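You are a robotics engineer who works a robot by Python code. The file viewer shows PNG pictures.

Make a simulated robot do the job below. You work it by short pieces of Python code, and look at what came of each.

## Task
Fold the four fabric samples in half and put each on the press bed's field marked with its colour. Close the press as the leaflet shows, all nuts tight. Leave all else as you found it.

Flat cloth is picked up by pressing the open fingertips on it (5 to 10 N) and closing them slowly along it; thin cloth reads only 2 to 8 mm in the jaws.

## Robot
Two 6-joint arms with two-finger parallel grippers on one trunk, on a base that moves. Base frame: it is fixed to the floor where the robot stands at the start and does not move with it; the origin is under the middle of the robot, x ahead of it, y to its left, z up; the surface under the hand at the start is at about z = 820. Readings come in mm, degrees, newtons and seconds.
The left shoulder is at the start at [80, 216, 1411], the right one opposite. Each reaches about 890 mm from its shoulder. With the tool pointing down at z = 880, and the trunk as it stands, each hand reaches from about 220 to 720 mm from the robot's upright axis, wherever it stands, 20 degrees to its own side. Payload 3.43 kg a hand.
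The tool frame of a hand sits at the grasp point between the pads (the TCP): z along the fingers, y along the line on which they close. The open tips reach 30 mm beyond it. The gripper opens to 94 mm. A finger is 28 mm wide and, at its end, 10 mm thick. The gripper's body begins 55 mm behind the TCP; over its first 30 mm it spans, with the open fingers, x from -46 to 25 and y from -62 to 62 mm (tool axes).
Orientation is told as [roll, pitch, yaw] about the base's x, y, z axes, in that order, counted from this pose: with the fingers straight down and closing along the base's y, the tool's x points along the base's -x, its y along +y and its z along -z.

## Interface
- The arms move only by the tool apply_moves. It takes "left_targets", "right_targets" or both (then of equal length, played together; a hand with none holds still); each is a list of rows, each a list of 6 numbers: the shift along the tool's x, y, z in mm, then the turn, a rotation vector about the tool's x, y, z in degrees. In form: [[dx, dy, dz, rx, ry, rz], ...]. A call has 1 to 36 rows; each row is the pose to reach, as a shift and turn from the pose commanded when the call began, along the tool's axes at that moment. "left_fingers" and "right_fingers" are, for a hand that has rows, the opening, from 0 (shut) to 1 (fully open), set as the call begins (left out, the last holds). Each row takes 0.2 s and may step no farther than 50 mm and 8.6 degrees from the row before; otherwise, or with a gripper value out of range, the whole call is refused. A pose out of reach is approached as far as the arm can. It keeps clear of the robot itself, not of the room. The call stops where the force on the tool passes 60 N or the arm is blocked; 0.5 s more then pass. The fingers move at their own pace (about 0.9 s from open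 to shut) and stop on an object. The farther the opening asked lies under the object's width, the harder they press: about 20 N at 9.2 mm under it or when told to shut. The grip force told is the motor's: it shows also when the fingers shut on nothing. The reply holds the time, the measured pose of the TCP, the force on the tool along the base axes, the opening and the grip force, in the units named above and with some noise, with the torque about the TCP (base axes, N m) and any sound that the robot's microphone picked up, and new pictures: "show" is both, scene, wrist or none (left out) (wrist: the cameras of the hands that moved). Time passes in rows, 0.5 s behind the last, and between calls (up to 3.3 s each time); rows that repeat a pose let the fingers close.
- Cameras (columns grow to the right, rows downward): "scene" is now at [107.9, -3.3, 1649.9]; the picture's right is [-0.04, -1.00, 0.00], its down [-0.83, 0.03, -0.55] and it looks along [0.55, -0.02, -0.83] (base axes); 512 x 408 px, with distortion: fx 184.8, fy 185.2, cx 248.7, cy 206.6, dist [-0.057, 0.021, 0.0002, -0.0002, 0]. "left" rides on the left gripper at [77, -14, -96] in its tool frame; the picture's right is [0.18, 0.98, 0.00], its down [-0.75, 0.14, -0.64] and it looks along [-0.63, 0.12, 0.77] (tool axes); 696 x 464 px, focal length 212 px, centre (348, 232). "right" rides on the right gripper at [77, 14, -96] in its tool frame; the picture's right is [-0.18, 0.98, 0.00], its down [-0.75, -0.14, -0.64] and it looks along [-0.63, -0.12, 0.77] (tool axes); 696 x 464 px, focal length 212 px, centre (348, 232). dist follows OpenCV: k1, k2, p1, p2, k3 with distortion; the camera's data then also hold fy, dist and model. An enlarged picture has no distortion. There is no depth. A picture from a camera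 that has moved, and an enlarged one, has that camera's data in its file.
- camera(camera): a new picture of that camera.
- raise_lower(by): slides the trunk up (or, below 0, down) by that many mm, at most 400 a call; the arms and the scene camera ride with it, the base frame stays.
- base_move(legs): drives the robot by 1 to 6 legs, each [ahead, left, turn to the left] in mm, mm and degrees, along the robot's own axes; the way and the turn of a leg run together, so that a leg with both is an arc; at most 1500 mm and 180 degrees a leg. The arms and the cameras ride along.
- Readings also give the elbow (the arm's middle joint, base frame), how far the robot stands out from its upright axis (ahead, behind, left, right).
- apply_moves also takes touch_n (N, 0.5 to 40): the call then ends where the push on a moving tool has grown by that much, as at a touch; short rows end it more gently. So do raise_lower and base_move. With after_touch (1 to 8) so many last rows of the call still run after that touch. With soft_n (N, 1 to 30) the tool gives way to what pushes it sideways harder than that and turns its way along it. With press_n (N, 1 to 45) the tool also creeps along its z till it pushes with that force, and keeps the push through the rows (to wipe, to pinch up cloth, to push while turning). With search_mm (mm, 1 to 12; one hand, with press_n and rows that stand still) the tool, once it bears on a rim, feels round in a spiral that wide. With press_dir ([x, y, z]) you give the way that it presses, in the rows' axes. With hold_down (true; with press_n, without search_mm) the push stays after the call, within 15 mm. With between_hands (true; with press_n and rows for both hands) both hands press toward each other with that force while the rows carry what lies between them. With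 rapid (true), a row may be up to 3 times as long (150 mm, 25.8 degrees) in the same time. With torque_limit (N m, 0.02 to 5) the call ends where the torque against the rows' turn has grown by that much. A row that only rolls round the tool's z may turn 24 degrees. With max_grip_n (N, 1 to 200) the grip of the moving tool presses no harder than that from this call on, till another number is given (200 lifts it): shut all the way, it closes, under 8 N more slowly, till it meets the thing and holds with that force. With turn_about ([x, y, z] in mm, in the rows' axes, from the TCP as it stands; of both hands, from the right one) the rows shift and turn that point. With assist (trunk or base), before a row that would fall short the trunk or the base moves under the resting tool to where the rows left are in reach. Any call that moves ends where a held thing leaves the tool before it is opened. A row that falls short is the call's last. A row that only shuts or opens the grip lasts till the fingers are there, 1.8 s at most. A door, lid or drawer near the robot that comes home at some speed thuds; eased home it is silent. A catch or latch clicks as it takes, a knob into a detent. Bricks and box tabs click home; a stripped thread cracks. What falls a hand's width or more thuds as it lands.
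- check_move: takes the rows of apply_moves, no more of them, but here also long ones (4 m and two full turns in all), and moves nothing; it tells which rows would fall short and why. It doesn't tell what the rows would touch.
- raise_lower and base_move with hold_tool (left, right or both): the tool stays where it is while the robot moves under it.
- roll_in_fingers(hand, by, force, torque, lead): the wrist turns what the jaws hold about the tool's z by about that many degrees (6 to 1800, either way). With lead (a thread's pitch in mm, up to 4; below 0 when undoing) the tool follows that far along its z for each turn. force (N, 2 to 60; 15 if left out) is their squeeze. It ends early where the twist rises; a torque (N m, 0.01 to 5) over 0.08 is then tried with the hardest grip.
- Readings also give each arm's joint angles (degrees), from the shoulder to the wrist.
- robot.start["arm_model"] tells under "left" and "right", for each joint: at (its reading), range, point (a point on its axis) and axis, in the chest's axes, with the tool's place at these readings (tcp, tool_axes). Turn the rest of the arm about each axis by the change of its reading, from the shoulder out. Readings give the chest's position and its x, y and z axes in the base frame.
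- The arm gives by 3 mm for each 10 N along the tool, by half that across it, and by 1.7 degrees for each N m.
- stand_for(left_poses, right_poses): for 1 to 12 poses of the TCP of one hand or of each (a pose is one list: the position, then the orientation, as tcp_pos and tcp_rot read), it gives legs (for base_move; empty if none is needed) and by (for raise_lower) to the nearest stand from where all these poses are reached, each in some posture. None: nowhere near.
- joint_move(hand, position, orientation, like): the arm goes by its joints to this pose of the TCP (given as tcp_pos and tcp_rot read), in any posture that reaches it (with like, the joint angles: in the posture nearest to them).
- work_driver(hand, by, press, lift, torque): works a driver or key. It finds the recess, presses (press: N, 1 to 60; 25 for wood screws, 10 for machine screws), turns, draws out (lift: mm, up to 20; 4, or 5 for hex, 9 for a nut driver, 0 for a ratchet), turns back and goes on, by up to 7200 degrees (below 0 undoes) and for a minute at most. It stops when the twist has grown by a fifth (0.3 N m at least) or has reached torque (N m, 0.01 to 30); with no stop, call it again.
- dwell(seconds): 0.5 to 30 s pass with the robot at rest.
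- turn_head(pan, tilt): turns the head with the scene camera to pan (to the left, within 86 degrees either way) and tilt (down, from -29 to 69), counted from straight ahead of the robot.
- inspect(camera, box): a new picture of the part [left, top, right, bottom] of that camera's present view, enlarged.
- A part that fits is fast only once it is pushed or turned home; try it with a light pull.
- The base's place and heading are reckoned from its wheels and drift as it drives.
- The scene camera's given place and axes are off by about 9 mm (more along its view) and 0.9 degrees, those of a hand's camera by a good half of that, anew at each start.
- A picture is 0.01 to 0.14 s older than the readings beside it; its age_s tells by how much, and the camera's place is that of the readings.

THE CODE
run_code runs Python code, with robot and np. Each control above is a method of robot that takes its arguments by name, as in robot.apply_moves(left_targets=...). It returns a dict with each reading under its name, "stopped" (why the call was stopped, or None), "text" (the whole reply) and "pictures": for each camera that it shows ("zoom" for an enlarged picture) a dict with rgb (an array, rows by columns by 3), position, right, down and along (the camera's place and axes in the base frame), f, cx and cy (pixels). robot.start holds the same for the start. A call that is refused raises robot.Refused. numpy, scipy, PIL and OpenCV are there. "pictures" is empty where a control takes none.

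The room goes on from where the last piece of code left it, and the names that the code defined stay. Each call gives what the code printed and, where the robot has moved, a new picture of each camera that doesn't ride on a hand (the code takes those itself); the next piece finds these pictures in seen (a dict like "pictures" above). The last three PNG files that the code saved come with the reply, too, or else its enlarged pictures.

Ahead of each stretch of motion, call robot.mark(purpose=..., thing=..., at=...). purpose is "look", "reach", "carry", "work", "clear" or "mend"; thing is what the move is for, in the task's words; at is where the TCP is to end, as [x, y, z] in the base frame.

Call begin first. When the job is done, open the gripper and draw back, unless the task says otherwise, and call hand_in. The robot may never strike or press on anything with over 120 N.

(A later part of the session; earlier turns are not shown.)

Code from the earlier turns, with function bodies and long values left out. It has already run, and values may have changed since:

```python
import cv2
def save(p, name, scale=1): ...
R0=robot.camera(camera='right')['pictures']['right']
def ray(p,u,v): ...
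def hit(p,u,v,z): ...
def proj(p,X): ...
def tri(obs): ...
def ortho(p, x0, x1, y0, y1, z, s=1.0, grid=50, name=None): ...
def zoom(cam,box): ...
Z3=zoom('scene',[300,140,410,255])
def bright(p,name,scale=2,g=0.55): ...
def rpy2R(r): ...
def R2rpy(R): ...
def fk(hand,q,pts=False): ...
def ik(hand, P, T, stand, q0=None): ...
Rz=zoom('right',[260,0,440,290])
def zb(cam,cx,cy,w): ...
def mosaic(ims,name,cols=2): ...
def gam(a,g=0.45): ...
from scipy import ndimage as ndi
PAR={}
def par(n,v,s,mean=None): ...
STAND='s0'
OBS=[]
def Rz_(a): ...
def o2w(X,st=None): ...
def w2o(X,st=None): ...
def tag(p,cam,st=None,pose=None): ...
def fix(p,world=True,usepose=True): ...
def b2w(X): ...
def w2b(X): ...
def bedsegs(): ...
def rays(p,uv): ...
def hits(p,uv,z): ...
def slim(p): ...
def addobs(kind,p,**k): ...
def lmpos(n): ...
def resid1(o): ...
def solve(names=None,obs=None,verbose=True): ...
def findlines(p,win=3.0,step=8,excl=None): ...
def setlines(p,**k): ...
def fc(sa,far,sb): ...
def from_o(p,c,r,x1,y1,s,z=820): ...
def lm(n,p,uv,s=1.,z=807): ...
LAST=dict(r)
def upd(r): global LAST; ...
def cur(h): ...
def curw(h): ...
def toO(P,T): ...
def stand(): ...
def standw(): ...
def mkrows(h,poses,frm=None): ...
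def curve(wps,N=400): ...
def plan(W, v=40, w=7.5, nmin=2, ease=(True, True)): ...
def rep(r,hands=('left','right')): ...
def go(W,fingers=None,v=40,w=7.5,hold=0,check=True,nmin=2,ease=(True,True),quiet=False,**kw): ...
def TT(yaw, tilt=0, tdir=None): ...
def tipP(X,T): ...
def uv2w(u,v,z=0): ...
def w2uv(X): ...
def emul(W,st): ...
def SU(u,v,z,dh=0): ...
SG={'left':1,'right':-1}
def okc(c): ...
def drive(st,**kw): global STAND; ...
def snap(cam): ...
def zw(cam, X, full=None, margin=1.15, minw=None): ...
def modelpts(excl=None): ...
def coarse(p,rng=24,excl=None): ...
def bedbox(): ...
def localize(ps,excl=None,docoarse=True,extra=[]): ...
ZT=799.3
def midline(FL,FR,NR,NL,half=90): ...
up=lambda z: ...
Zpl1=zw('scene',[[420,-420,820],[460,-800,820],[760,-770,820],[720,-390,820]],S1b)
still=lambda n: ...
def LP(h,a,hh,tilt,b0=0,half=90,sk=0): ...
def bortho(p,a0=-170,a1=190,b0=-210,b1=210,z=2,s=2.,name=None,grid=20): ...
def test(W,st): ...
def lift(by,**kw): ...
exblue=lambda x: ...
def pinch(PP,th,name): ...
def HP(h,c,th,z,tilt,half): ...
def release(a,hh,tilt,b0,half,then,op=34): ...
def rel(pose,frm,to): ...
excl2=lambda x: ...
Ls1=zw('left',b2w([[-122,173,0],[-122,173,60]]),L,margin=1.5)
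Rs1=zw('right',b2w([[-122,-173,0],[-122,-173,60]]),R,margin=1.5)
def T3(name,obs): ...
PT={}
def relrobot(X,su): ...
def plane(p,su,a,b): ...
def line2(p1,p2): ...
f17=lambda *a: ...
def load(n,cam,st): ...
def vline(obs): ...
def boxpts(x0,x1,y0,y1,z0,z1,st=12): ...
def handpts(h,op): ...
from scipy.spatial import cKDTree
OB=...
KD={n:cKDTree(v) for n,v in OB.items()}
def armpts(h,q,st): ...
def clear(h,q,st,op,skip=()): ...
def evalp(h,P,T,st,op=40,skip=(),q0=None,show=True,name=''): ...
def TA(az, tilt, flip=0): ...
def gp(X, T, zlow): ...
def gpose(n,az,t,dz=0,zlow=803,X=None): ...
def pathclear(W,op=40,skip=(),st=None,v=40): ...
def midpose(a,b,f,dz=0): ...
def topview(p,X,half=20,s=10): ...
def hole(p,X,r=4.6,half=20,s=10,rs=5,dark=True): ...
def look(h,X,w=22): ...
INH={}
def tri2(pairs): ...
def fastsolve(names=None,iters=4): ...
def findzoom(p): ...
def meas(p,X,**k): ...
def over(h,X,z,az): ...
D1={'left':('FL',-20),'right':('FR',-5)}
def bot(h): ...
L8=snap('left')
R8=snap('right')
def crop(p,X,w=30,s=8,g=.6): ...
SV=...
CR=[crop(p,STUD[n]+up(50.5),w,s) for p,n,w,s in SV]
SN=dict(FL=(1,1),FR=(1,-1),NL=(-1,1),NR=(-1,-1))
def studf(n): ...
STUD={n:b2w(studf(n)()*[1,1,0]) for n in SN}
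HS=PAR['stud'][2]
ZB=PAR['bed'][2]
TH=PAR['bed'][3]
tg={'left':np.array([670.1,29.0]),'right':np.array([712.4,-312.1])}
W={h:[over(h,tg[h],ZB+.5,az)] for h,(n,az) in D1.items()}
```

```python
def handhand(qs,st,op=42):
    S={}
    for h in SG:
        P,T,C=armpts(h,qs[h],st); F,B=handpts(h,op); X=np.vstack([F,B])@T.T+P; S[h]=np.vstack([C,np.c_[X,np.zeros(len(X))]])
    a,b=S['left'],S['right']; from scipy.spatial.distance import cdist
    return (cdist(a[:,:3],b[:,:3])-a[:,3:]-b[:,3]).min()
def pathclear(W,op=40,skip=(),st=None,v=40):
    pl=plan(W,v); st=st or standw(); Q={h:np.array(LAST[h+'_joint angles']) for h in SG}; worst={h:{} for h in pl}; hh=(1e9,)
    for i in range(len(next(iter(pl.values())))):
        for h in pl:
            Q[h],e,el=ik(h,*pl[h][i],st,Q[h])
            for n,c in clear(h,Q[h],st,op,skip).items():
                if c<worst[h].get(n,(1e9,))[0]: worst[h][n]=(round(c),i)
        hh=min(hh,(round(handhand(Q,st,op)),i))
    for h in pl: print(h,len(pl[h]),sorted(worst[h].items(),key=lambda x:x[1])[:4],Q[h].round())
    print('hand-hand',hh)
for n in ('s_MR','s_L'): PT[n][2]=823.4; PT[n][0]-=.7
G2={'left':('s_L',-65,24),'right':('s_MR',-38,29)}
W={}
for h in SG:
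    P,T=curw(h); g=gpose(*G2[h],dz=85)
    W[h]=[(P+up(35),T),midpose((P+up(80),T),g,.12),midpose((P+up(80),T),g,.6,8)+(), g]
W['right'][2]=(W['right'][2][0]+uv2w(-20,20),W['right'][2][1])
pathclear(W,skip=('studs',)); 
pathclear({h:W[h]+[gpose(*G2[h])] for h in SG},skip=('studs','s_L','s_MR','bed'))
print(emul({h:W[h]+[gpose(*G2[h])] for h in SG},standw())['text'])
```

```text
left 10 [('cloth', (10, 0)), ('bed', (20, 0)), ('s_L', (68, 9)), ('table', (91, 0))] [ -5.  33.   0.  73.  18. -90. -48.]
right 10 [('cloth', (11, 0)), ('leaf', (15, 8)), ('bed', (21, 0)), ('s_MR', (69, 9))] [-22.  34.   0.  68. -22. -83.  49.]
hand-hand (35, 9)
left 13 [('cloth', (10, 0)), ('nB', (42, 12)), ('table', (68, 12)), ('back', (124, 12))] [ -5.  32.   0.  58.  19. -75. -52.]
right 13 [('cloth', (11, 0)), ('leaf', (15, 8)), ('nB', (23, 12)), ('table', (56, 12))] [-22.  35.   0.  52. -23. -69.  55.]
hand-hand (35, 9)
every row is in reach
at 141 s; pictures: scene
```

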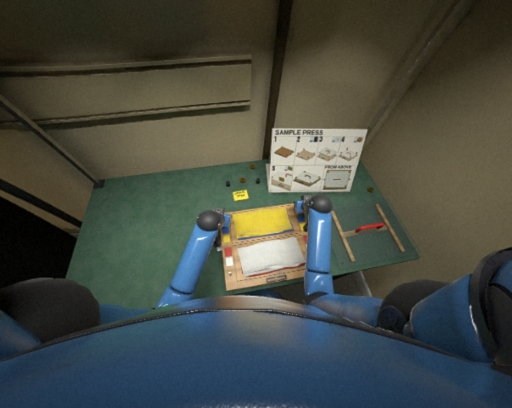

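```python
def go(W,fingers=None,v=40,w=7.5,hold=0,pre=0,check=True,nmin=2,ease=(True,True),quiet=False,**kw):
    pl=plan(W,v,w,nmin,ease); a={}
    for h in pl: a[h+'_targets']=still(pre)+mkrows(h,pl[h]+[pl[h][-1]]*hold)
    n=len(next(iter(a.values())))
    if n>36: raise RuntimeError('too many rows %d'%n)
    if check:
        c=robot.check_move(**a)
        if not okc(c): print(c['text']); raise RuntimeError('check failed')
    for h,f in (fingers or {}).items(): a[h+'_fingers']=float(np.clip(f/94.,0,1))
    r=upd(robot.apply_moves(**a,**kw))
    if not quiet or r.get('stopped'): rep(r,tuple(pl))
    return r
G2={'left':('s_L',-68,24),'right':('s_MR',-41,29)}
W={}
for h in SG:
    P,T=curw(h); g=gpose(*G2[h],dz=80)
    W[h]=[(P+up(35),T),midpose((P+up(80),T),g,.12),midpose((P+up(80),T),g,.62,8),g]
W['right'][2]=(W['right'][2][0]+uv2w(-25,45),W['right'][2][1])
pathclear(W,skip=('studs',))
robot.mark(purpose='reach',thing='the other two spacers',at=list(map(float,w2o(gpose(*G2['left'])[0]))))
r=go(W,fingers={'left':40,'right':40},pre=2,v=38)
ims=[]; M1={}
for h,(n,az,t) in G2.items():
    z=look(h,PT[n]); M1[h],rr,sc,im=meas(z,PT[n]); print(n,M1[h][1],M1[h][1]-PT[n],rr,round(sc,2)); ims+=[im]
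S=snap('scene'); Z=zw('scene',bedbox(),S)
mosaic(ims+[Z['rgb']],'a.png',3)
```

```text
left 11 [('cloth', (10, 0)), ('bed', (19, 0)), ('s_L', (63, 10)), ('table', (90, 0))] [ -5.  33.   0.  71.  19. -89. -51.]
right 11 [('cloth', (11, 0)), ('leaf', (19, 9)), ('bed', (20, 0)), ('s_MR', (64, 10))] [-22.  35.   0.  66. -23. -83.  52.]
hand-hand (31, 10)
left w [869.9  25.1 915.3] [ -0.5 -24.1 -60.7] F [1.0, 0.3, -1.2] M [0.07, -0.02, -0.11] width 40.0 grip 0.1 q [-4.9, 33.3, 0.0, 70.6, 19.5, -89.4, -51.3]
right w [ 877.5 -129.5  915.7] [ -0.6 -28.9 -33.4] F [-3.0, 1.0, 1.5] M [-0.32, -0.22, 0.19] width 40.5 grip 0.1 q [-22.2, 35.4, 0.0, 65.6, -23.3, -83.8, 52.4]
  > left joints allow a turn about the tool's z of: [120.0, -220.0]
  > right joints allow a turn about the tool's z of: [120.0, -220.0]
  > stops so far: 2
s_L [873.6  16.  823.4] [-0.4  0.3  0. ] 4.6 0.4
s_MR [ 887.8 -138.7  823.4] [ 0.  -1.2  0. ] 4.6 0.7
at 145 s; pictures: scene, a.png
```

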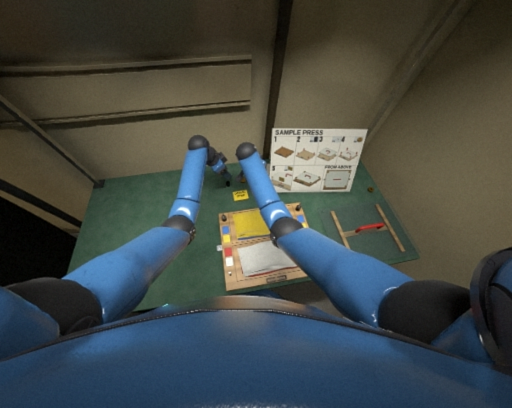

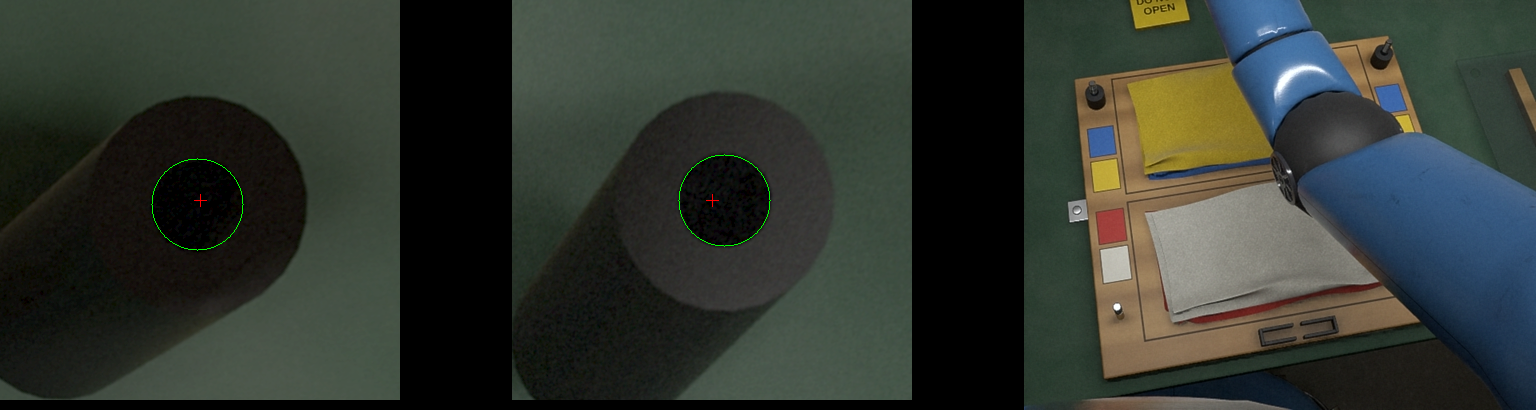

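```python
Pg={h:gpose(n,az,t,X=M1[h][1]) for h,(n,az,t) in G2.items()}
r=go({h:[(Pg[h][0]+up(35),Pg[h][1]),Pg[h]] for h in SG},v=26,quiet=True)
r=upd(robot.apply_moves(left_targets=still(2),right_targets=still(2),left_fingers=0,right_fingers=0,max_grip_n=25)); rep(r)
ims=[]
for h,(n,az,t) in G2.items():
    P,T=curw(h); X=M1[h][1]; m2=meas(look(h,X),X); X,e=tri2([M1[h],m2[0]]); INH[h]=T.T@(X-P); print(h,X,e,m2[1:3],'in hand',INH[h]); ims+=[m2[3]]
mosaic(ims,'a.png')
BOT={h:INH[h]-24*(curw(h)[1].T@np.array([0,0,1.])) for h in SG}
TG={h:curw(h)[1] for h in SG}; AZ0={h:G2[h][1] for h in SG}
stQ=SU(40,-70,standw()[3],0)
D2={'left':('NL',-30),'right':('NR',-5)}
print(emul({h:[over(h,STUD[n],z,az) for z in (ZB+HS+35,ZB+HS+12,ZB)] for h,(n,az) in D2.items()},stQ)['text'])
for h,(n,az) in D2.items(): evalp(h,*over(h,STUD[n],ZB,az),stQ,op=36,skip=('studs',))
```

```text
left w [868.4  24.6 835.8] [  0.3 -23.8 -61. ] F [-1.2, -0.1, -0.7] M [0.04, -0.3, 0.03] width 20.7 grip 20.1 q [-5.2, 32.6, 0.0, 57.6, 19.4, -76.0, -55.7]
right w [ 878.5 -131.4  835.2] [  0.3 -29.  -33.8] F [-2.1, 0.9, 0.6] M [-0.19, -0.2, 0.03] width 20.7 grip 20.4 q [-21.9, 36.0, 0.0, 50.1, -24.4, -69.3, 58.5]
  > left joints allow a turn about the tool's z of: [110.0, -220.0]
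  > right joints allow a turn about the tool's z of: [110.0, -230.0]
  > stops so far: 2
left [872.8  16.8 824.7] [0.13, 0.13] (np.float64(4.83), np.float64(0.5473224540772536)) in hand [-3.7  0.1 13.8]
right [ 888.3 -138.6  823. ] [0.38, 0.38] (np.float64(4.6), np.float64(0.5813787395067632)) in hand [-4.7 -0.5 16.5]
right hand would fall short: row 3 (row 3: the arm would meet the robot's body; short by 43.0 mm and 0.0 degrees; the last pose is in reach with the trunk moved by -50.0 mm; with assist the robot looks for a place from which the rows are in reach)
 left [-34. -12.   0. 119.  -2. -84.   4.] err 0.0 [('bed', 2), ('cloth', 8), ('table', 96)]
 right [ 28. -21.   0. 125.  11. -78. -23.] err 0.0 [('bed', 3), ('cloth', 5), ('table', 92)]
at 147 s; pictures: scene, a.png
```

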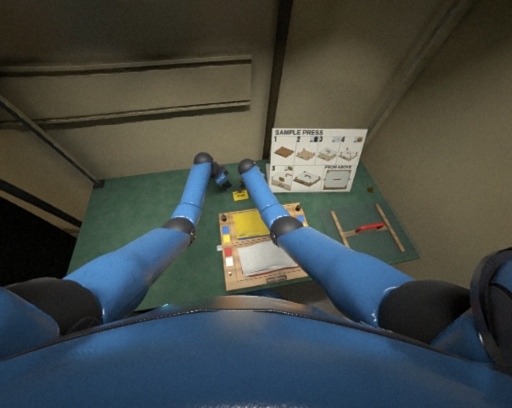

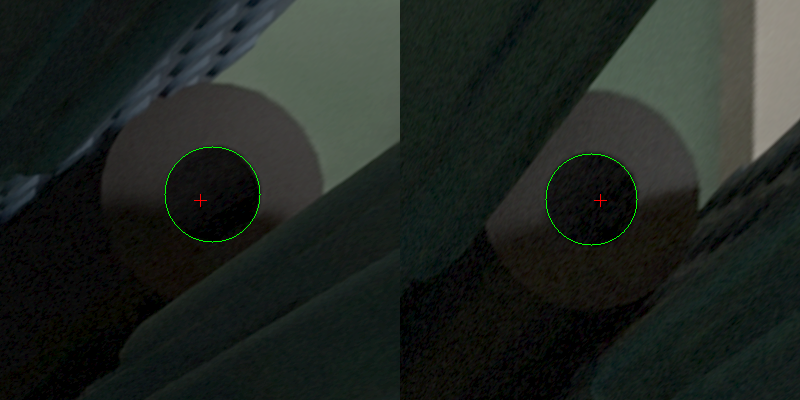

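```python
for st in (SU(5,-65,standw()[3],-10),SU(20,-65,standw()[3],-10)):
    print(emul({h:[over(h,STUD[n],z,az) for z in (ZB+HS+35,ZB+HS+12,ZB)] for h,(n,az) in D2.items()},st)['text'])
    for h,(n,az) in D2.items(): evalp(h,*over(h,STUD[n],ZB,az),st,op=36,skip=('studs',))
    Tp=TT(TH+90,20); print(emul({'right':[(uv2w(535,-690,z),Tp) for z in (960,880,950)]+[(b2w([0,0,z]),Tp) for z in (135,90)]},st)['text'])
```

```text
every row is in reach
 left [-22. -13.   0. 120.  -1. -83.   2.] err 0.0 [('bed', 2), ('cloth', 8), ('table', 96)]
 right [ 10. -10.   0. 116.   8. -78. -15.] err 0.0 [('bed', 3), ('cloth', 5), ('table', 92)]
every row is in reach
every row is in reach
 left [-24. -15.   0. 122.  -2. -83.   4.] err 0.0 [('bed', 2), ('cloth', 8), ('table', 96)]
 right [ 11. -12.   0. 118.   8. -78. -16.] err 0.0 [('bed', 3), ('cloth', 5), ('table', 92)]
every row is in reach
at 147 s; pictures: scene
```

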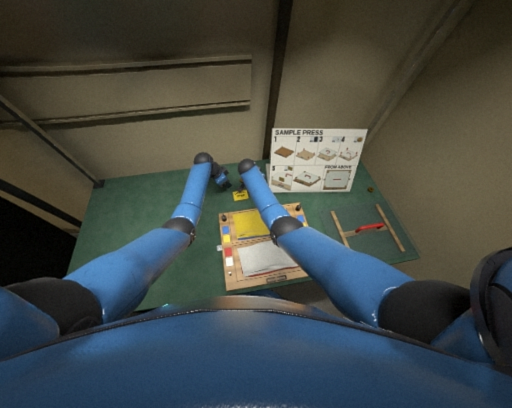

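```python
stQ=SU(15,-65,standw()[3],-10)
robot.mark(purpose='carry',thing='spacers onto the near studs',at=list(map(float,w2o(over('left',STUD['NL'],ZB,-30)[0]))))
W={}
for h,(n,az) in D2.items():
    b=bot(h); e=rel((STUD[n]+uv2w(35,0),np.eye(3)),stQ,standw())[0]
    W[h]=[over(h,b+(e-b)*.01,ZT+45,AZ0[h]),over(h,b+(e-b)*.3+uv2w(-15,22 if h=='right' else 0),ZB+HS+36,AZ0[h]*.8+az*.2),over(h,e,ZB+HS+40,az)]
for n in ('s_L','s_MR'): KD.pop(n)
pathclear(W,op=22)
r=go(W,v=38,quiet=True)
r=drive(stQ)
S=snap('scene'); Zs=zw('scene',bedbox(),S); L=snap('left');R=snap('right')
localize([Zs,L,R],excl=excl2)
r=go({h:[over(h,STUD[n],ZB+HS+14,az)] for h,(n,az) in D2.items()},v=25)
def studsee(h,n):
    z=zw(h,STUD[n]+boxpts(-7,7,-7,7,HS-8,HS+4,100),margin=1.1)
    return z,crop(z,STUD[n]+up(HS),40,5)
SS={h:studsee(h,n) for h,(n,az) in D2.items()}
L=snap('left');R=snap('right'); localize([L,R],excl=excl2,docoarse=False)
mosaic([SS[h][1][0] for h in SG],'a.png'); mosaic([gam(zb(h,348,150,300)['rgb'],.6) for h in SG],'b.png')
```

```text
left 11 [('studs', (40, 8)), ('nB', (47, 0)), ('cloth', (72, 6)), ('table', (84, 0))] [ -20.   -5.    0.  129.    0. -101.   -1.]
right 11 [('leaf', (17, 2)), ('nB', (39, 0)), ('studs', (43, 8)), ('nA', (66, 0))] [  8.  -2.   0. 125.   7. -95. -11.]
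hand-hand (32, 0)
left w [453.5   6.3 944.9] [  0.3 -23.8 -23.4] F [0.9, -0.6, 0.0] M [0.12, 0.03, 0.07] width 20.7 grip 19.9 q [-19.6, -4.4, 0.0, 129.3, 0.2, -101.1, -0.9]
right w [ 492.3 -337.8  945.9] [  0.4 -29.3   1.8] F [-2.5, 0.2, 0.0] M [-0.08, -0.25, -0.04] width 20.7 grip 20.3 q [8.5, -1.9, 0.0, 125.1, 6.8, -94.7, -10.9]
  > stops so far: 2
stand [  17.4  -63.1   -2.7 1344.8] uv [  9.3 -64.8   0. ] out [510.0, 400.0, 350.0, 370.0] [13.4, -59.0, -3.2]
coarse (np.float64(49.15319332233079), np.int64(-1), np.int64(-1), np.float64(0.0))
lines [128, 47, 12] stand [7.61, 7.94, 0.48] rms [0.18, 0.06, 0.13]
left w [425.    3.1 917.7] [  0.2 -23.6 -22.8] F [-0.5, -0.2, 1.0] M [0.1, -0.25, 0.07] width 20.7 grip 20.1 q [-23.2, -10.5, 0.0, 130.0, -1.5, -95.9, 2.7]
right w [ 463.9 -342.5  918.3] [  0.5 -29.    2.3] F [-1.4, 0.8, 0.7] M [-0.32, -0.08, 0.12] width 20.7 grip 20.3 q [11.0, -8.2, 0.0, 126.3, 8.2, -90.1, -14.1]
  > left joints allow a turn about the tool's z of: [170.0, -170.0]
  > right joints allow a turn about the tool's z of: [180.0, -150.0]
  > stops so far: 2
lines [43, 23] stand [7.61, 7.95, 0.48] rms [0.17, 0.07, 0.12, 0.12, 0.12]
at 153 s; pictures: scene, a.png, b.png
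```

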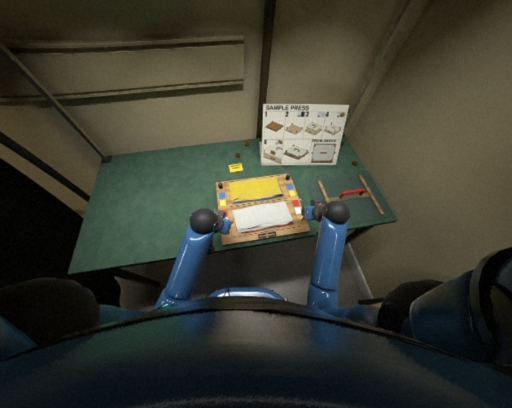

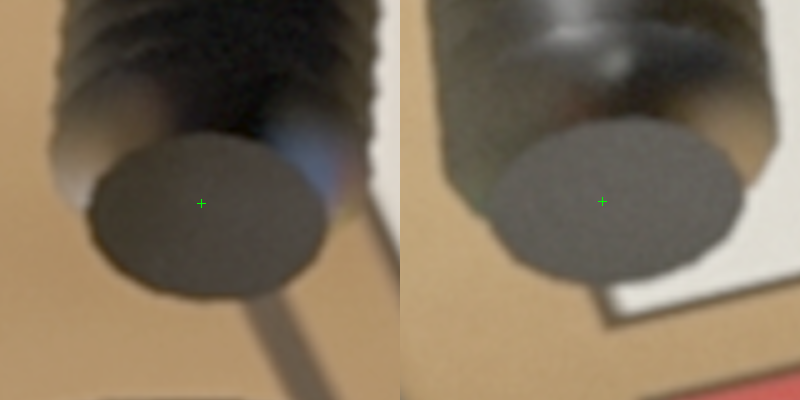

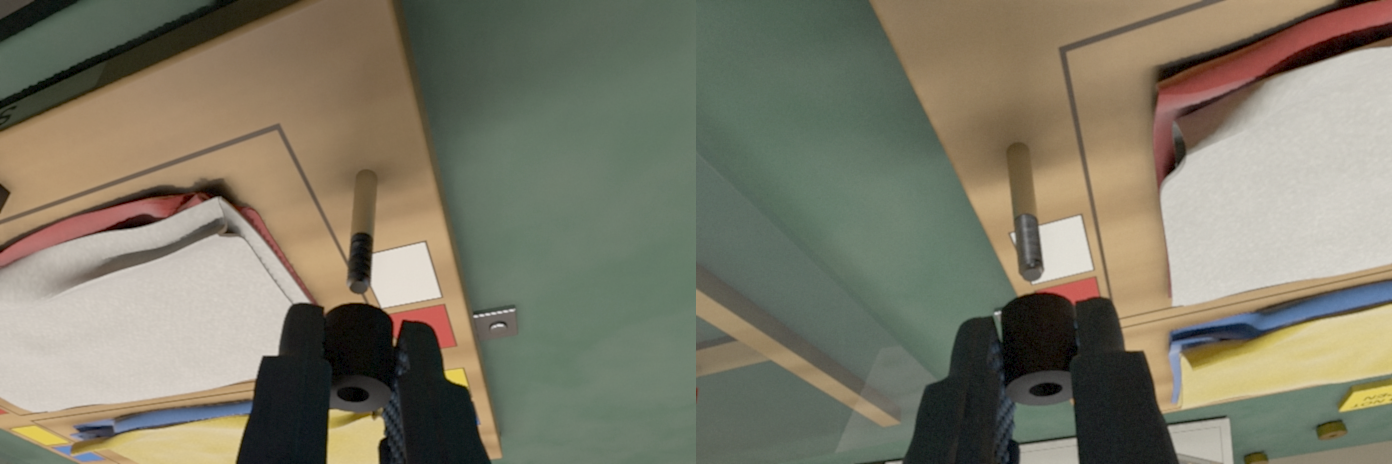

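```python
tg={}
for h,uv in (('left',(208,215)),('right',(217,199))):
    z,(im,(x0,y0,s))=SS[h]; tg[h]=hit(fix(z,usepose=False),x0+uv[0]/s,y0+uv[1]/s,ZB+HS); print(h,tg[h],STUD[D2[h][0]],bot(h))
W={h:[over(h,tg[h],ZB+HS+5,az),over(h,tg[h],ZB+.6,az)] for h,(n,az) in D2.items()}
r=go(W,v=6,touch_n=14)
print([bot(h)-[0,0,ZB] for h in SG])
mosaic([gam(zb(h,348,190,260)['rgb'],.6) for h in SG],'a.png')
```

```text
left [431.9  -1.1 868.9] [431.5  -1.1 819.7] [433.2  -0.2 882.6]
right [ 474.8 -342.3  868.9] [ 474.7 -342.6  819.7] [ 476.1 -342.3  882.1]
STOPPED: stopped in row 9 (left hand): the force on the tool changed by as much as was asked; the commanded pose now lies on the row's line, as far along as the tool got
left w [423.4   2.3 884.7] [  0.4 -24.1 -22.9] F [-0.1, -0.5, 0.0] M [0.29, -0.22, 0.26] width 20.7 grip 19.6 q [-23.6, -12.8, 0.0, 125.6, -1.8, -88.8, 3.2]
right w [ 462.5 -341.7  881.7] [  0.  -29.    2.2] F [-2.0, 0.7, 0.4] M [-0.4, -0.22, -0.07] width 20.7 grip 20.0 q [10.6, -10.3, 0.0, 121.4, 7.5, -83.0, -14.5]
  > left joints allow a turn about the tool's z of: [170.0, -170.0]
  > right joints allow a turn about the tool's z of: [180.0, -150.0]
  > stops so far: 2
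  > stopped in row 9 (left hand): the force on the tool changed by as much as was asked; the commanded pose now lies on the row's line, as far along as the tool got
[array([431.9,  -1.1,  30. ]), array([ 474.7, -341.9,   25.9])]
at 155 s; pictures: scene, a.png
```

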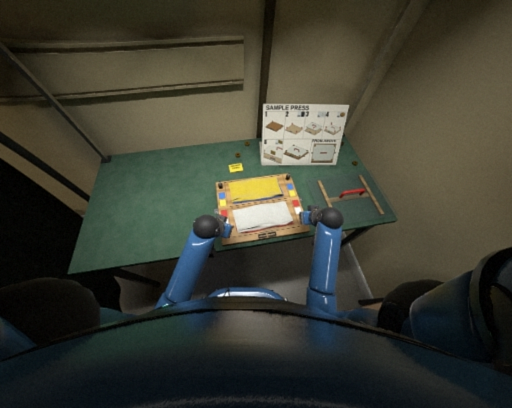

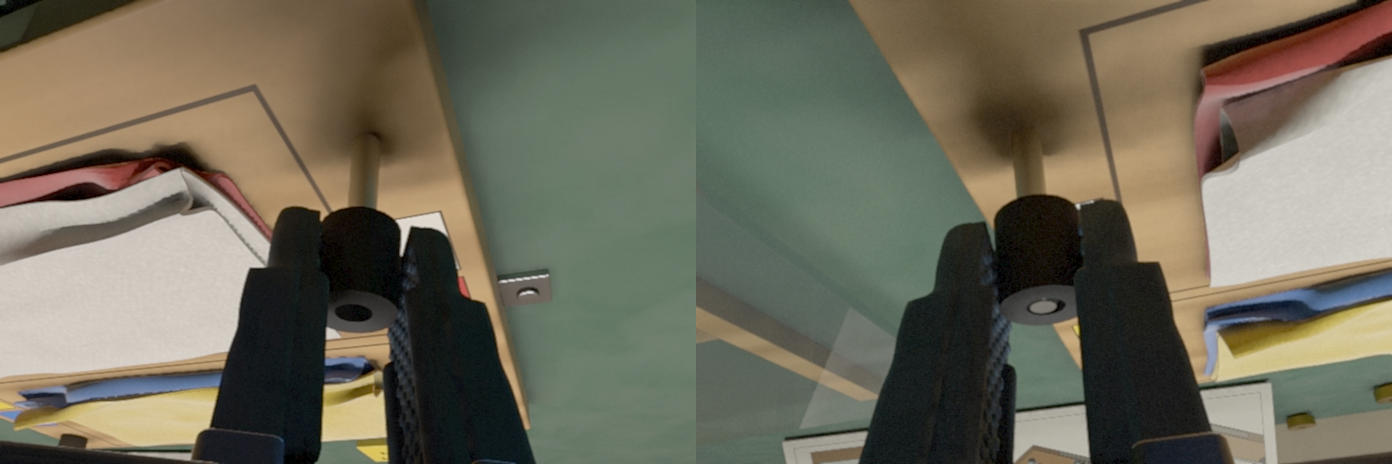

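```python
tg['left']=tg['left']-.7*(Rz_(TH-30)@np.array([1.,0,0]))
W={h:[over(h,tg[h],ZB+.6,az)] for h,(n,az) in D2.items()}
r=go(W,v=6,touch_n=14)
print([bot(h)-[0,0,ZB] for h in SG])
mosaic([gam(zb(h,348,190,260)['rgb'],.6) for h in SG],'a.png')
```

```text
STOPPED: stopped in row 3 (left hand): the force on the tool changed by as much as was asked; the commanded pose now lies on the row's line, as far along as the tool got
left w [423.4   2.4 884.4] [  0.4 -24.1 -22.9] F [1.9, 0.8, -0.1] M [0.06, -0.09, 0.09] width 20.7 grip 19.9 q [-23.6, -12.9, 0.0, 125.6, -1.9, -88.6, 3.2]
right w [ 462.7 -342.4  877.1] [  0.  -29.    2.2] F [-2.2, 0.3, 0.5] M [-0.31, -0.17, -0.05] width 20.7 grip 20.1 q [10.7, -10.5, 0.0, 120.7, 7.6, -82.2, -14.8]
  > left joints allow a turn about the tool's z of: [170.0, -170.0]
  > right joints allow a turn about the tool's z of: [180.0, -150.0]
  > stops so far: 2
  > stopped in row 3 (left hand): the force on the tool changed by as much as was asked; the commanded pose now lies on the row's line, as far along as the tool got
[array([431.9,  -1. ,  29.7]), array([ 474.9, -342.6,   21.3])]
at 157 s; pictures: scene, a.png
```

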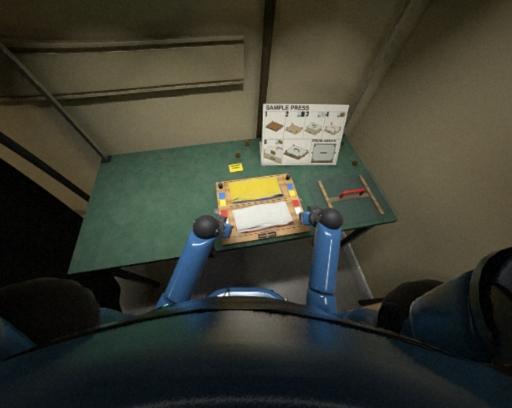

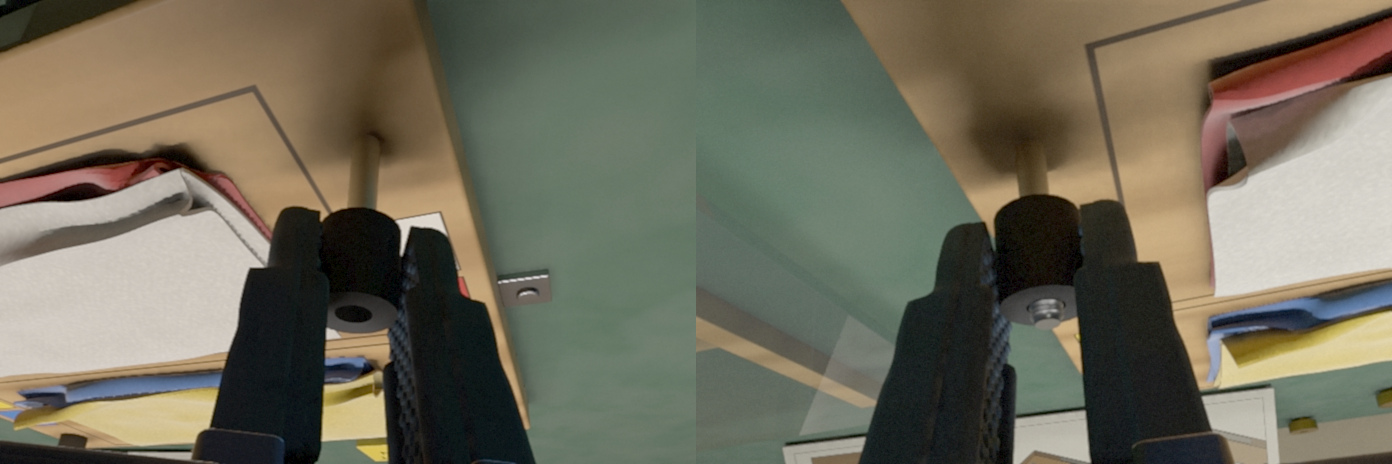

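```python
tg['left']=tg['left']+[1.4,.1,0]
W={'left':[over('left',tg['left'],ZB+30.3,-30),over('left',tg['left'],ZB+28,-30),over('left',tg['left'],ZB+.6,-30)],'right':[over('right',tg['right'],ZB+20,-5),over('right',tg['right'],ZB+18,-5),over('right',tg['right'],ZB+.6,-5)]}
r=go(W,v=5,touch_n=14)
print([bot(h)-[0,0,ZB] for h in SG])
mosaic([gam(zb(h,348,190,260)['rgb'],.6) for h in SG],'a.png')
```

```text
left w [423.2   2.4 855.8] [  0.3 -23.6 -23.3] F [-3.7, 1.9, 0.8] M [0.18, -0.31, 0.32] width 20.7 grip 20.0 q [-23.4, -13.7, 0.0, 121.1, -1.4, -83.9, 2.7]
right w [ 461.8 -342.   856.3] [  0.6 -29.1   1.9] F [-0.5, -0.1, 2.1] M [-0.31, 0.02, -0.03] width 20.7 grip 20.2 q [11.0, -11.3, 0.0, 117.5, 8.2, -78.3, -15.4]
  > left joints allow a turn about the tool's z of: [170.0, -170.0]
  > right joints allow a turn about the tool's z of: [180.0, -150.0]
  > stops so far: 2
[array([431.4,  -1. ,   1. ]), array([ 474.1, -341.8,    0.5])]
at 159 s; pictures: scene, a.png
```

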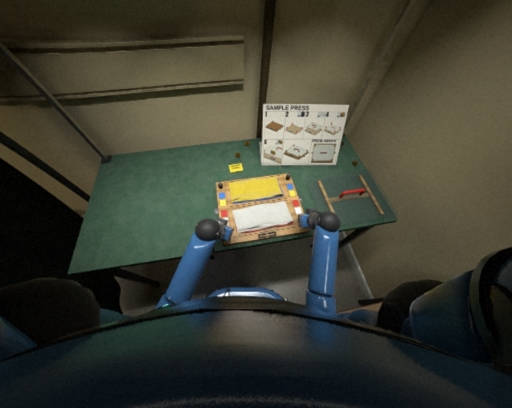

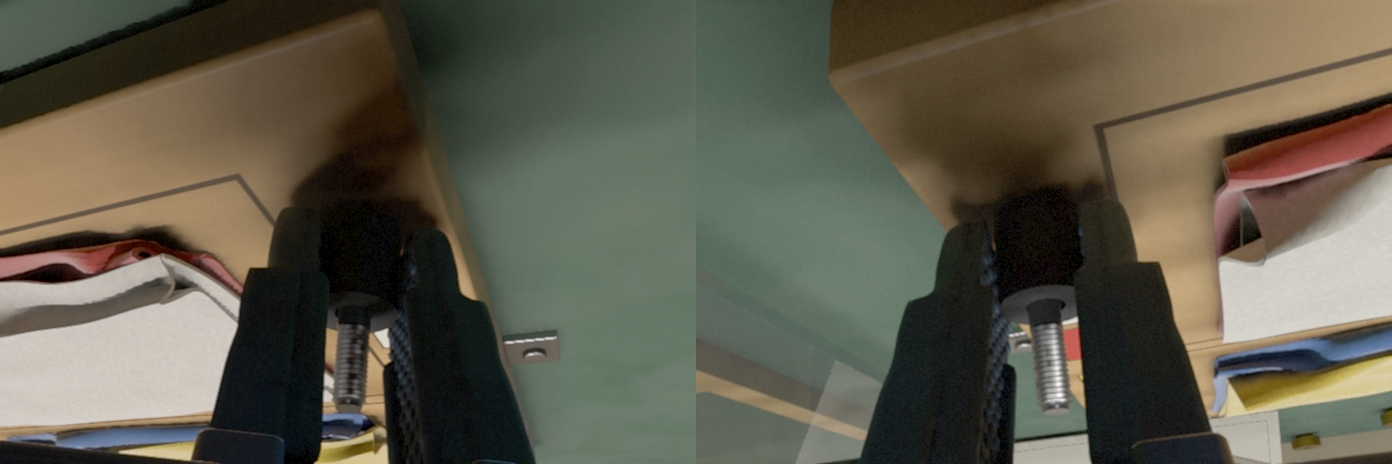

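```python
S9=snap('scene'); R9=snap('right')
Zpl3=zw('scene',[uv2w(385,-490,820),uv2w(385,-890,820),uv2w(690,-890,820),uv2w(690,-490,820)],S9,margin=1.05)
def uvortho(p,u0,u1,v0,v1,z,s=2.,grid=20):
    q=dict(fix(p)); Rb=Rz_(-TH); q.update(position=Rb@q['position'],right=Rb@q['right'],down=Rb@q['down'],along=Rb@q['along'])
    return ortho(q,u0,u1,v0,v1,z,s,grid)
def enh(im,sig=25,k=5):
    g=im.astype(float).mean(2); g=ndi.gaussian_filter(g,1.0); b=ndi.gaussian_filter(g,sig); o=np.clip(128+k*128*(g-b)/(b+10),0,255); return np.repeat(o[...,None],3,2).astype(np.uint8)
Zpl0=Z3
ims=[enh(uvortho(p,370,700,-900,-480,822,1.6,0)) for p in (Zpl1,Zpl3,Rz)]+[uvortho(Zpl3,370,700,-900,-480,822,1.6,20)]
mosaic(ims,'a.png')
Zh3=zw('scene',[uv2w(535,-620,820),uv2w(535,-760,820),uv2w(535,-760,890),uv2w(535,-620,890)],S9,margin=1.2)
mosaic([cv2.resize(gam(Zh3['rgb'],.7),None,fx=1.36,fy=1.36),gam(R0['rgb'],.7)],'b.png')
```

```text
at 159 s; pictures: a.png, b.png
```

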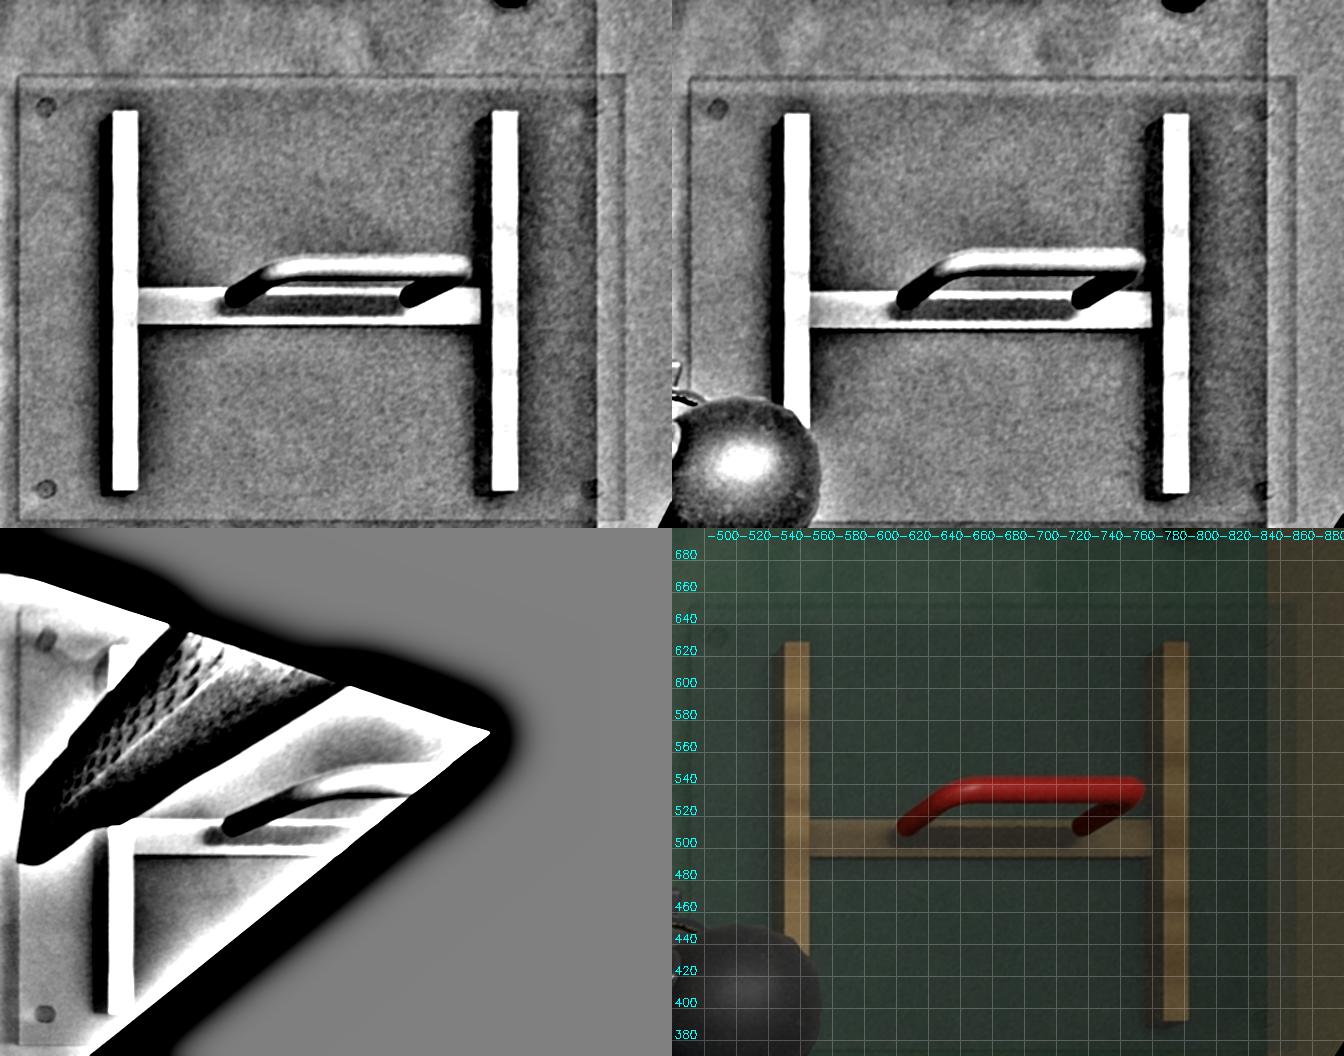

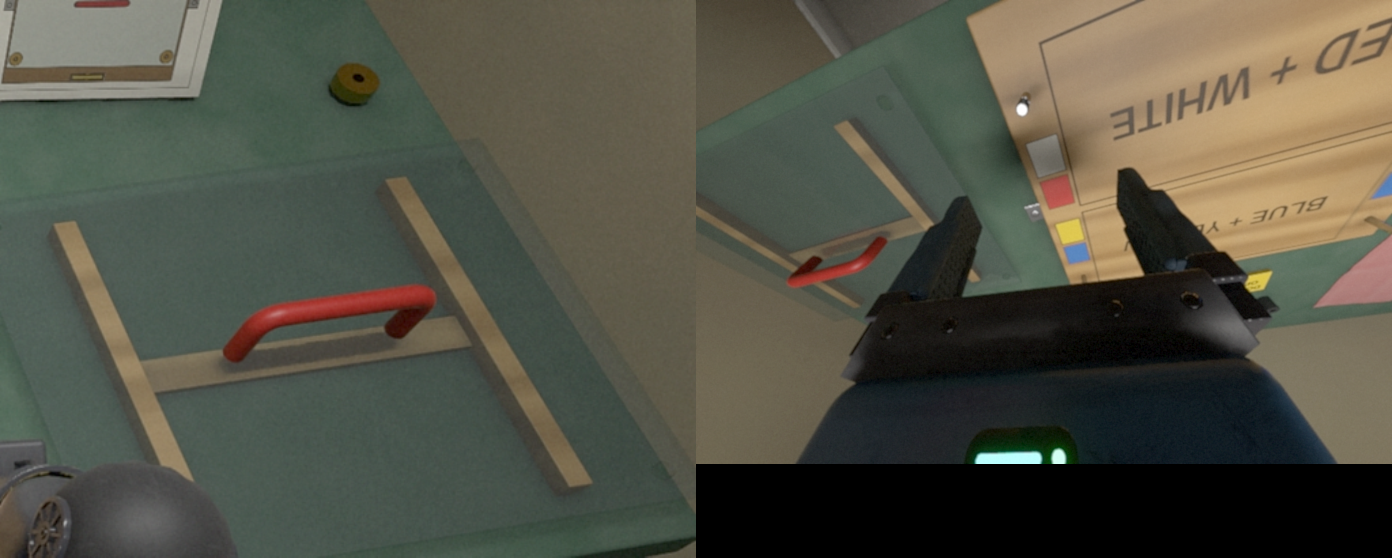

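```python
HC=uv2w(516,-684.2,860.5); Tp=TT(TH+90,12)
def hgrip(c,T,dz=0): return (c-10*T[:,2]+up(dz),T)
Pl,Tl=curw('left'); Pr,Tr=curw('right')
LW=(uv2w(546,50,950),TT(TH-90,6))
W={'left':[(Pl+up(35),Tl),midpose((Pl+up(78),Tl),LW,.08),midpose((Pl+up(85),Tl),LW,.6),LW],
   'right':[(Pr+up(35),Tr),midpose((Pr+up(78),Tr),hgrip(HC,Tp,85),.08),midpose((Pr+up(85),Tr),hgrip(HC,Tp,85),.6,8),hgrip(HC,Tp,85)]}
OB['handle']=np.vstack([uv2w(516,-684)+boxpts(-8,8,-62,62,820,868,6)@Rz_(TH).T]); KD['handle']=cKDTree(OB['handle'])
pathclear(W,skip=('studs',))
robot.mark(purpose='reach',thing='press plate, by its handle',at=list(map(float,w2o(hgrip(HC,Tp)[0]))))
r=go(W,fingers={'left':38,'right':38},pre=2,v=40)
R10=snap('right'); L10=snap('left'); S10=snap('scene')
HOL={n:uv2w(516+120*a,-684.2+172*b,817.3) for n,(a,b) in SN.items()}
mosaic([gam(L10['rgb'],.7),gam(R10['rgb'],.7)],'a.png')
ZH={n:zw('right',HOL[n]+boxpts(-20,20,-20,20,0,0,100),R10) for n in ('FL','NL')}
mosaic([gam(ZH[n]['rgb'],.7) for n in ZH],'b.png')
Z=zw('scene',bedbox(),S10); save(Z,'c.png',1.6)
```

```text
left 16 [('cloth', (11, 0)), ('bed', (21, 0)), ('table', (114, 0)), ('nB', (360, 15))] [  -2.   13.    0.  110.   -1. -115.  -79.]
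right 16 [('cloth', (10, 0)), ('bed', (22, 0)), ('handle', (54, 15)), ('table', (110, 0))] [  33.   40.    0.   68.    8.  -99. -131.]
hand-hand (228, 0)
left hand would fall short: row 13, 14, 15, 16, 17, 18 (row 13: joint 5 at its end (1 is at the shoulder); short by 5.0 mm and 2.0 degrees; the last pose is in reach with the trunk moved by 50.0 mm; with assist the robot looks for a place from which the rows are in reach)
Traceback (most recent call last):
  File "code73", line 11, in <module>
    r=go(W,fingers={'left':38,'right':38},pre=2,v=40)
  File "code65", line 9, in go
    if not okc(c): print(c['text']); raise RuntimeError('check failed')
                                     ^^^^^^^^^^^^^^^^^^^^^^^^^^^^^^^^^^
RuntimeError: check failed
at 159 s; pictures: scene
```

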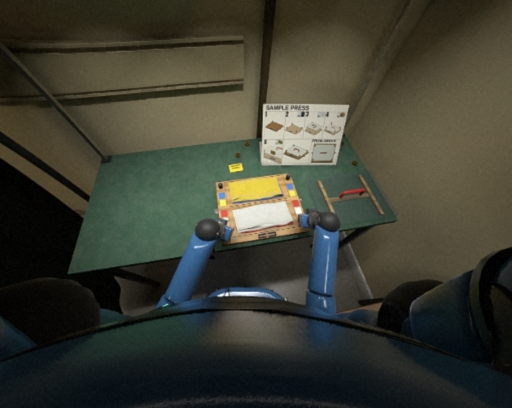

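```python
LW=(uv2w(535,50,945),TT(TH-90,16))
W['left']=[(Pl+up(35),Tl),midpose((Pl+up(78),Tl),LW,.08),midpose((Pl+up(85),Tl),LW,.6),LW]
r=go(W,fingers={'left':38,'right':38},pre=2,v=40)
R10=snap('right'); L10=snap('left'); S10=snap('scene')
HOL={n:uv2w(516+120*a,-684.2+172*b,817.3) for n,(a,b) in SN.items()}
mosaic([gam(L10['rgb'],.7),gam(R10['rgb'],.7)],'a.png')
ZH={n:zw('right',HOL[n]+boxpts(-20,20,-20,20,0,0,100),R10) for n in ('FL','NL')}
mosaic([gam(ZH[n]['rgb'],.7) for n in ZH],'b.png')
Z=zw('scene',bedbox(),S10); save(Z,'c.png',1.6)
```

```text
left w [525.7 116.3 944.2] [ 16.1   0.  -82.9] F [0.1, -1.7, 1.7] M [0.17, -0.14, 0.14] width 37.7 grip 0.1 q [-3.7, 6.8, 0.0, 118.3, -4.0, -109.4, -78.3]
right w [ 598.1 -614.   955.5] [-11.8  -0.1  97.7] F [-1.8, 1.9, 0.6] M [-0.38, -0.11, 0.09] width 37.7 grip 0.0 q [33.3, 40.3, 0.0, 67.8, 8.3, -99.5, -131.7]
  > left joints allow a turn about the tool's z of: [90.0, -250.0]
  > right joints allow a turn about the tool's z of: [300.0, -40.0]
  > stops so far: 2
at 164 s; pictures: scene, a.png, b.png, c.png
```

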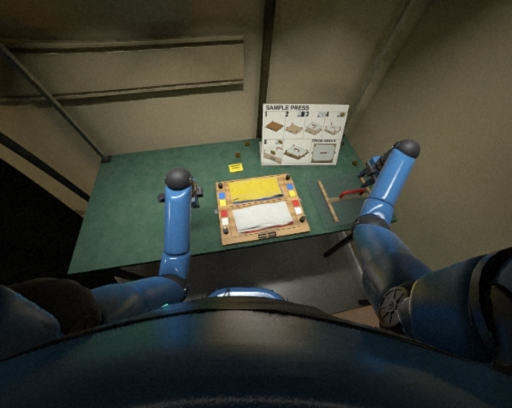

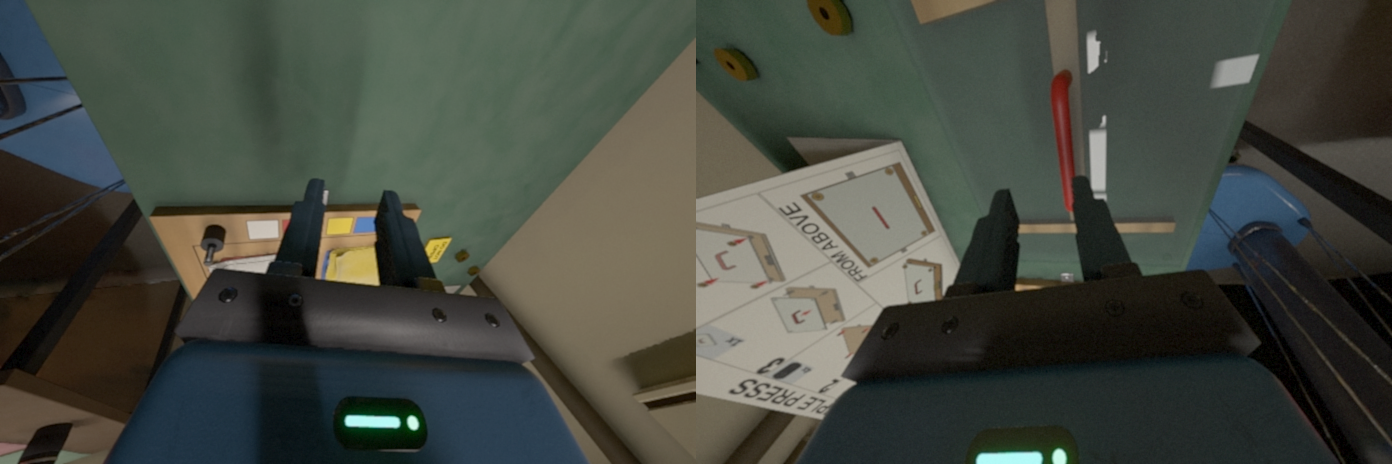

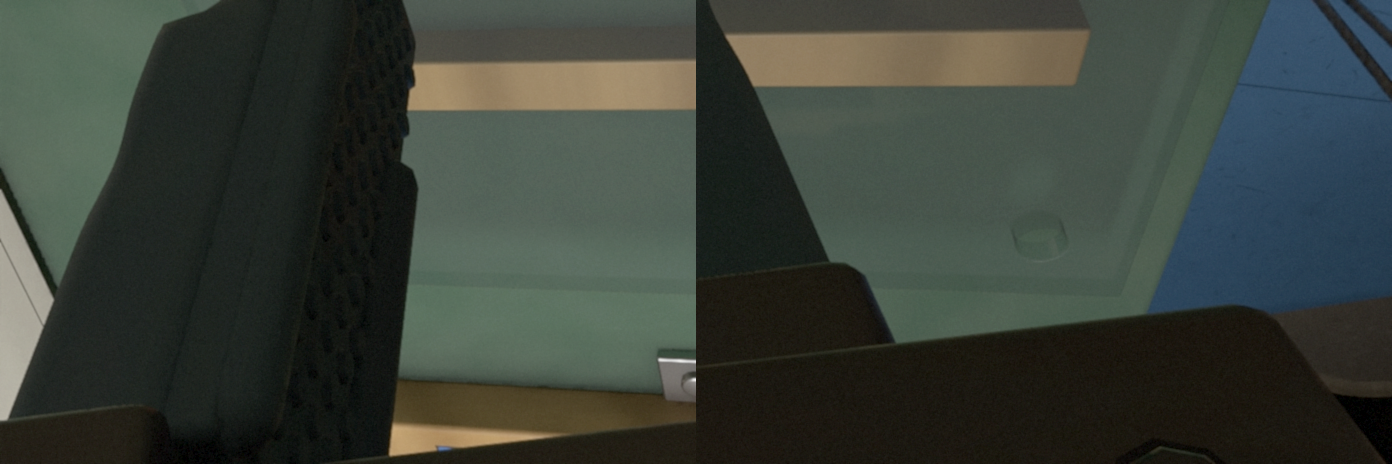

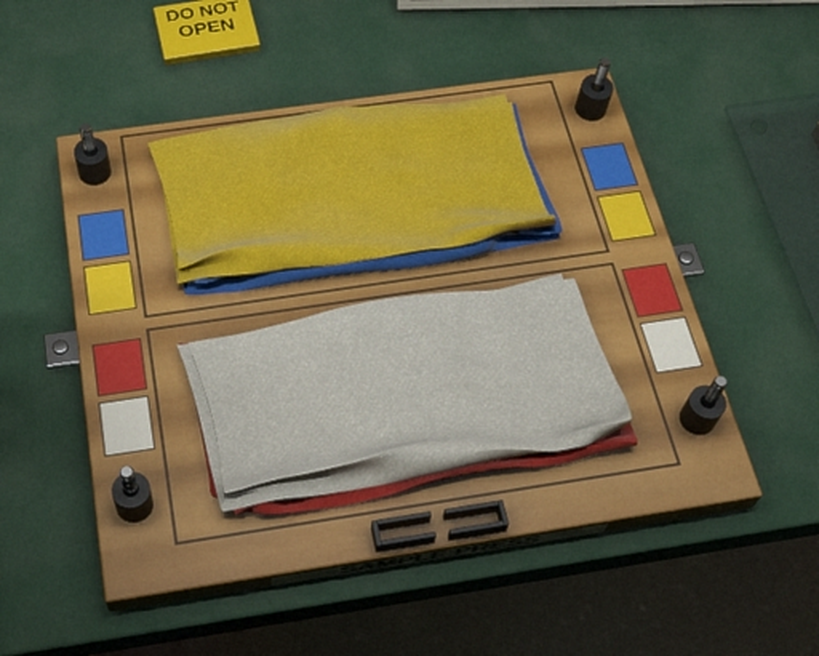

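```python
Zhd=zw('right',HC+boxpts(-20,20,-75,75,-45,10,100),R10,margin=1.05)
ZSH={n:zw('scene',HOL[n]+boxpts(-20,20,-20,20,0,0,100),S10) for n in ('FL','NL')}
def uvtop(p,X,half=14,s=12,z=None,k=6):
    c=w2uv(X); im=uvortho(p,c[0]-half,c[0]+half,c[1]-half,c[1]+half,X[2] if z is None else z,s,0); im=np.ascontiguousarray(enh(im,60,k)); n=im.shape[0]//2
    cv2.circle(im,(n,n),6*s,(0,255,0),1); return im
ims=[uvtop(ZH['NL'],HOL['NL']),uvtop(ZSH['NL'],HOL['NL']),uvtop(Rz,HOL['NL']),uvtop(Zpl1,HOL['NL']),uvtop(ZSH['FL'],HOL['FL']),uvtop(Rz,HOL['FL']),uvtop(Zpl1,HOL['FL']),uvtop(Zpl3,HOL['FL'])]
mosaic(ims,'a.png',4)
im=np.ascontiguousarray(gam(Zhd['rgb'],.7))
for X in [HC+uv2w(du,dv) for du in(-7,0,7) for dv in range(-40,41,10)]+[uv2w(516+7*np.cos(t),-684.2+s*55+7*np.sin(t),820) for t in np.linspace(0,6.28,12) for s in(1,-1)]:
    u=proj(fix(Zhd),X)[0]; cv2.circle(im,(int(u[0]),int(u[1])),1,(0,255,0),-1)
Znn=zw('right',[PT['n3']+[-20,-20,0],PT['n4']+[20,20,0],PT['n3']+[20,20,0],PT['n4']+[-20,-20,0]],R10,margin=1.3)
mosaic([im,gam(Znn['rgb'],.7)],'b.png')
```

```text
at 164 s; pictures: a.png, b.png
```

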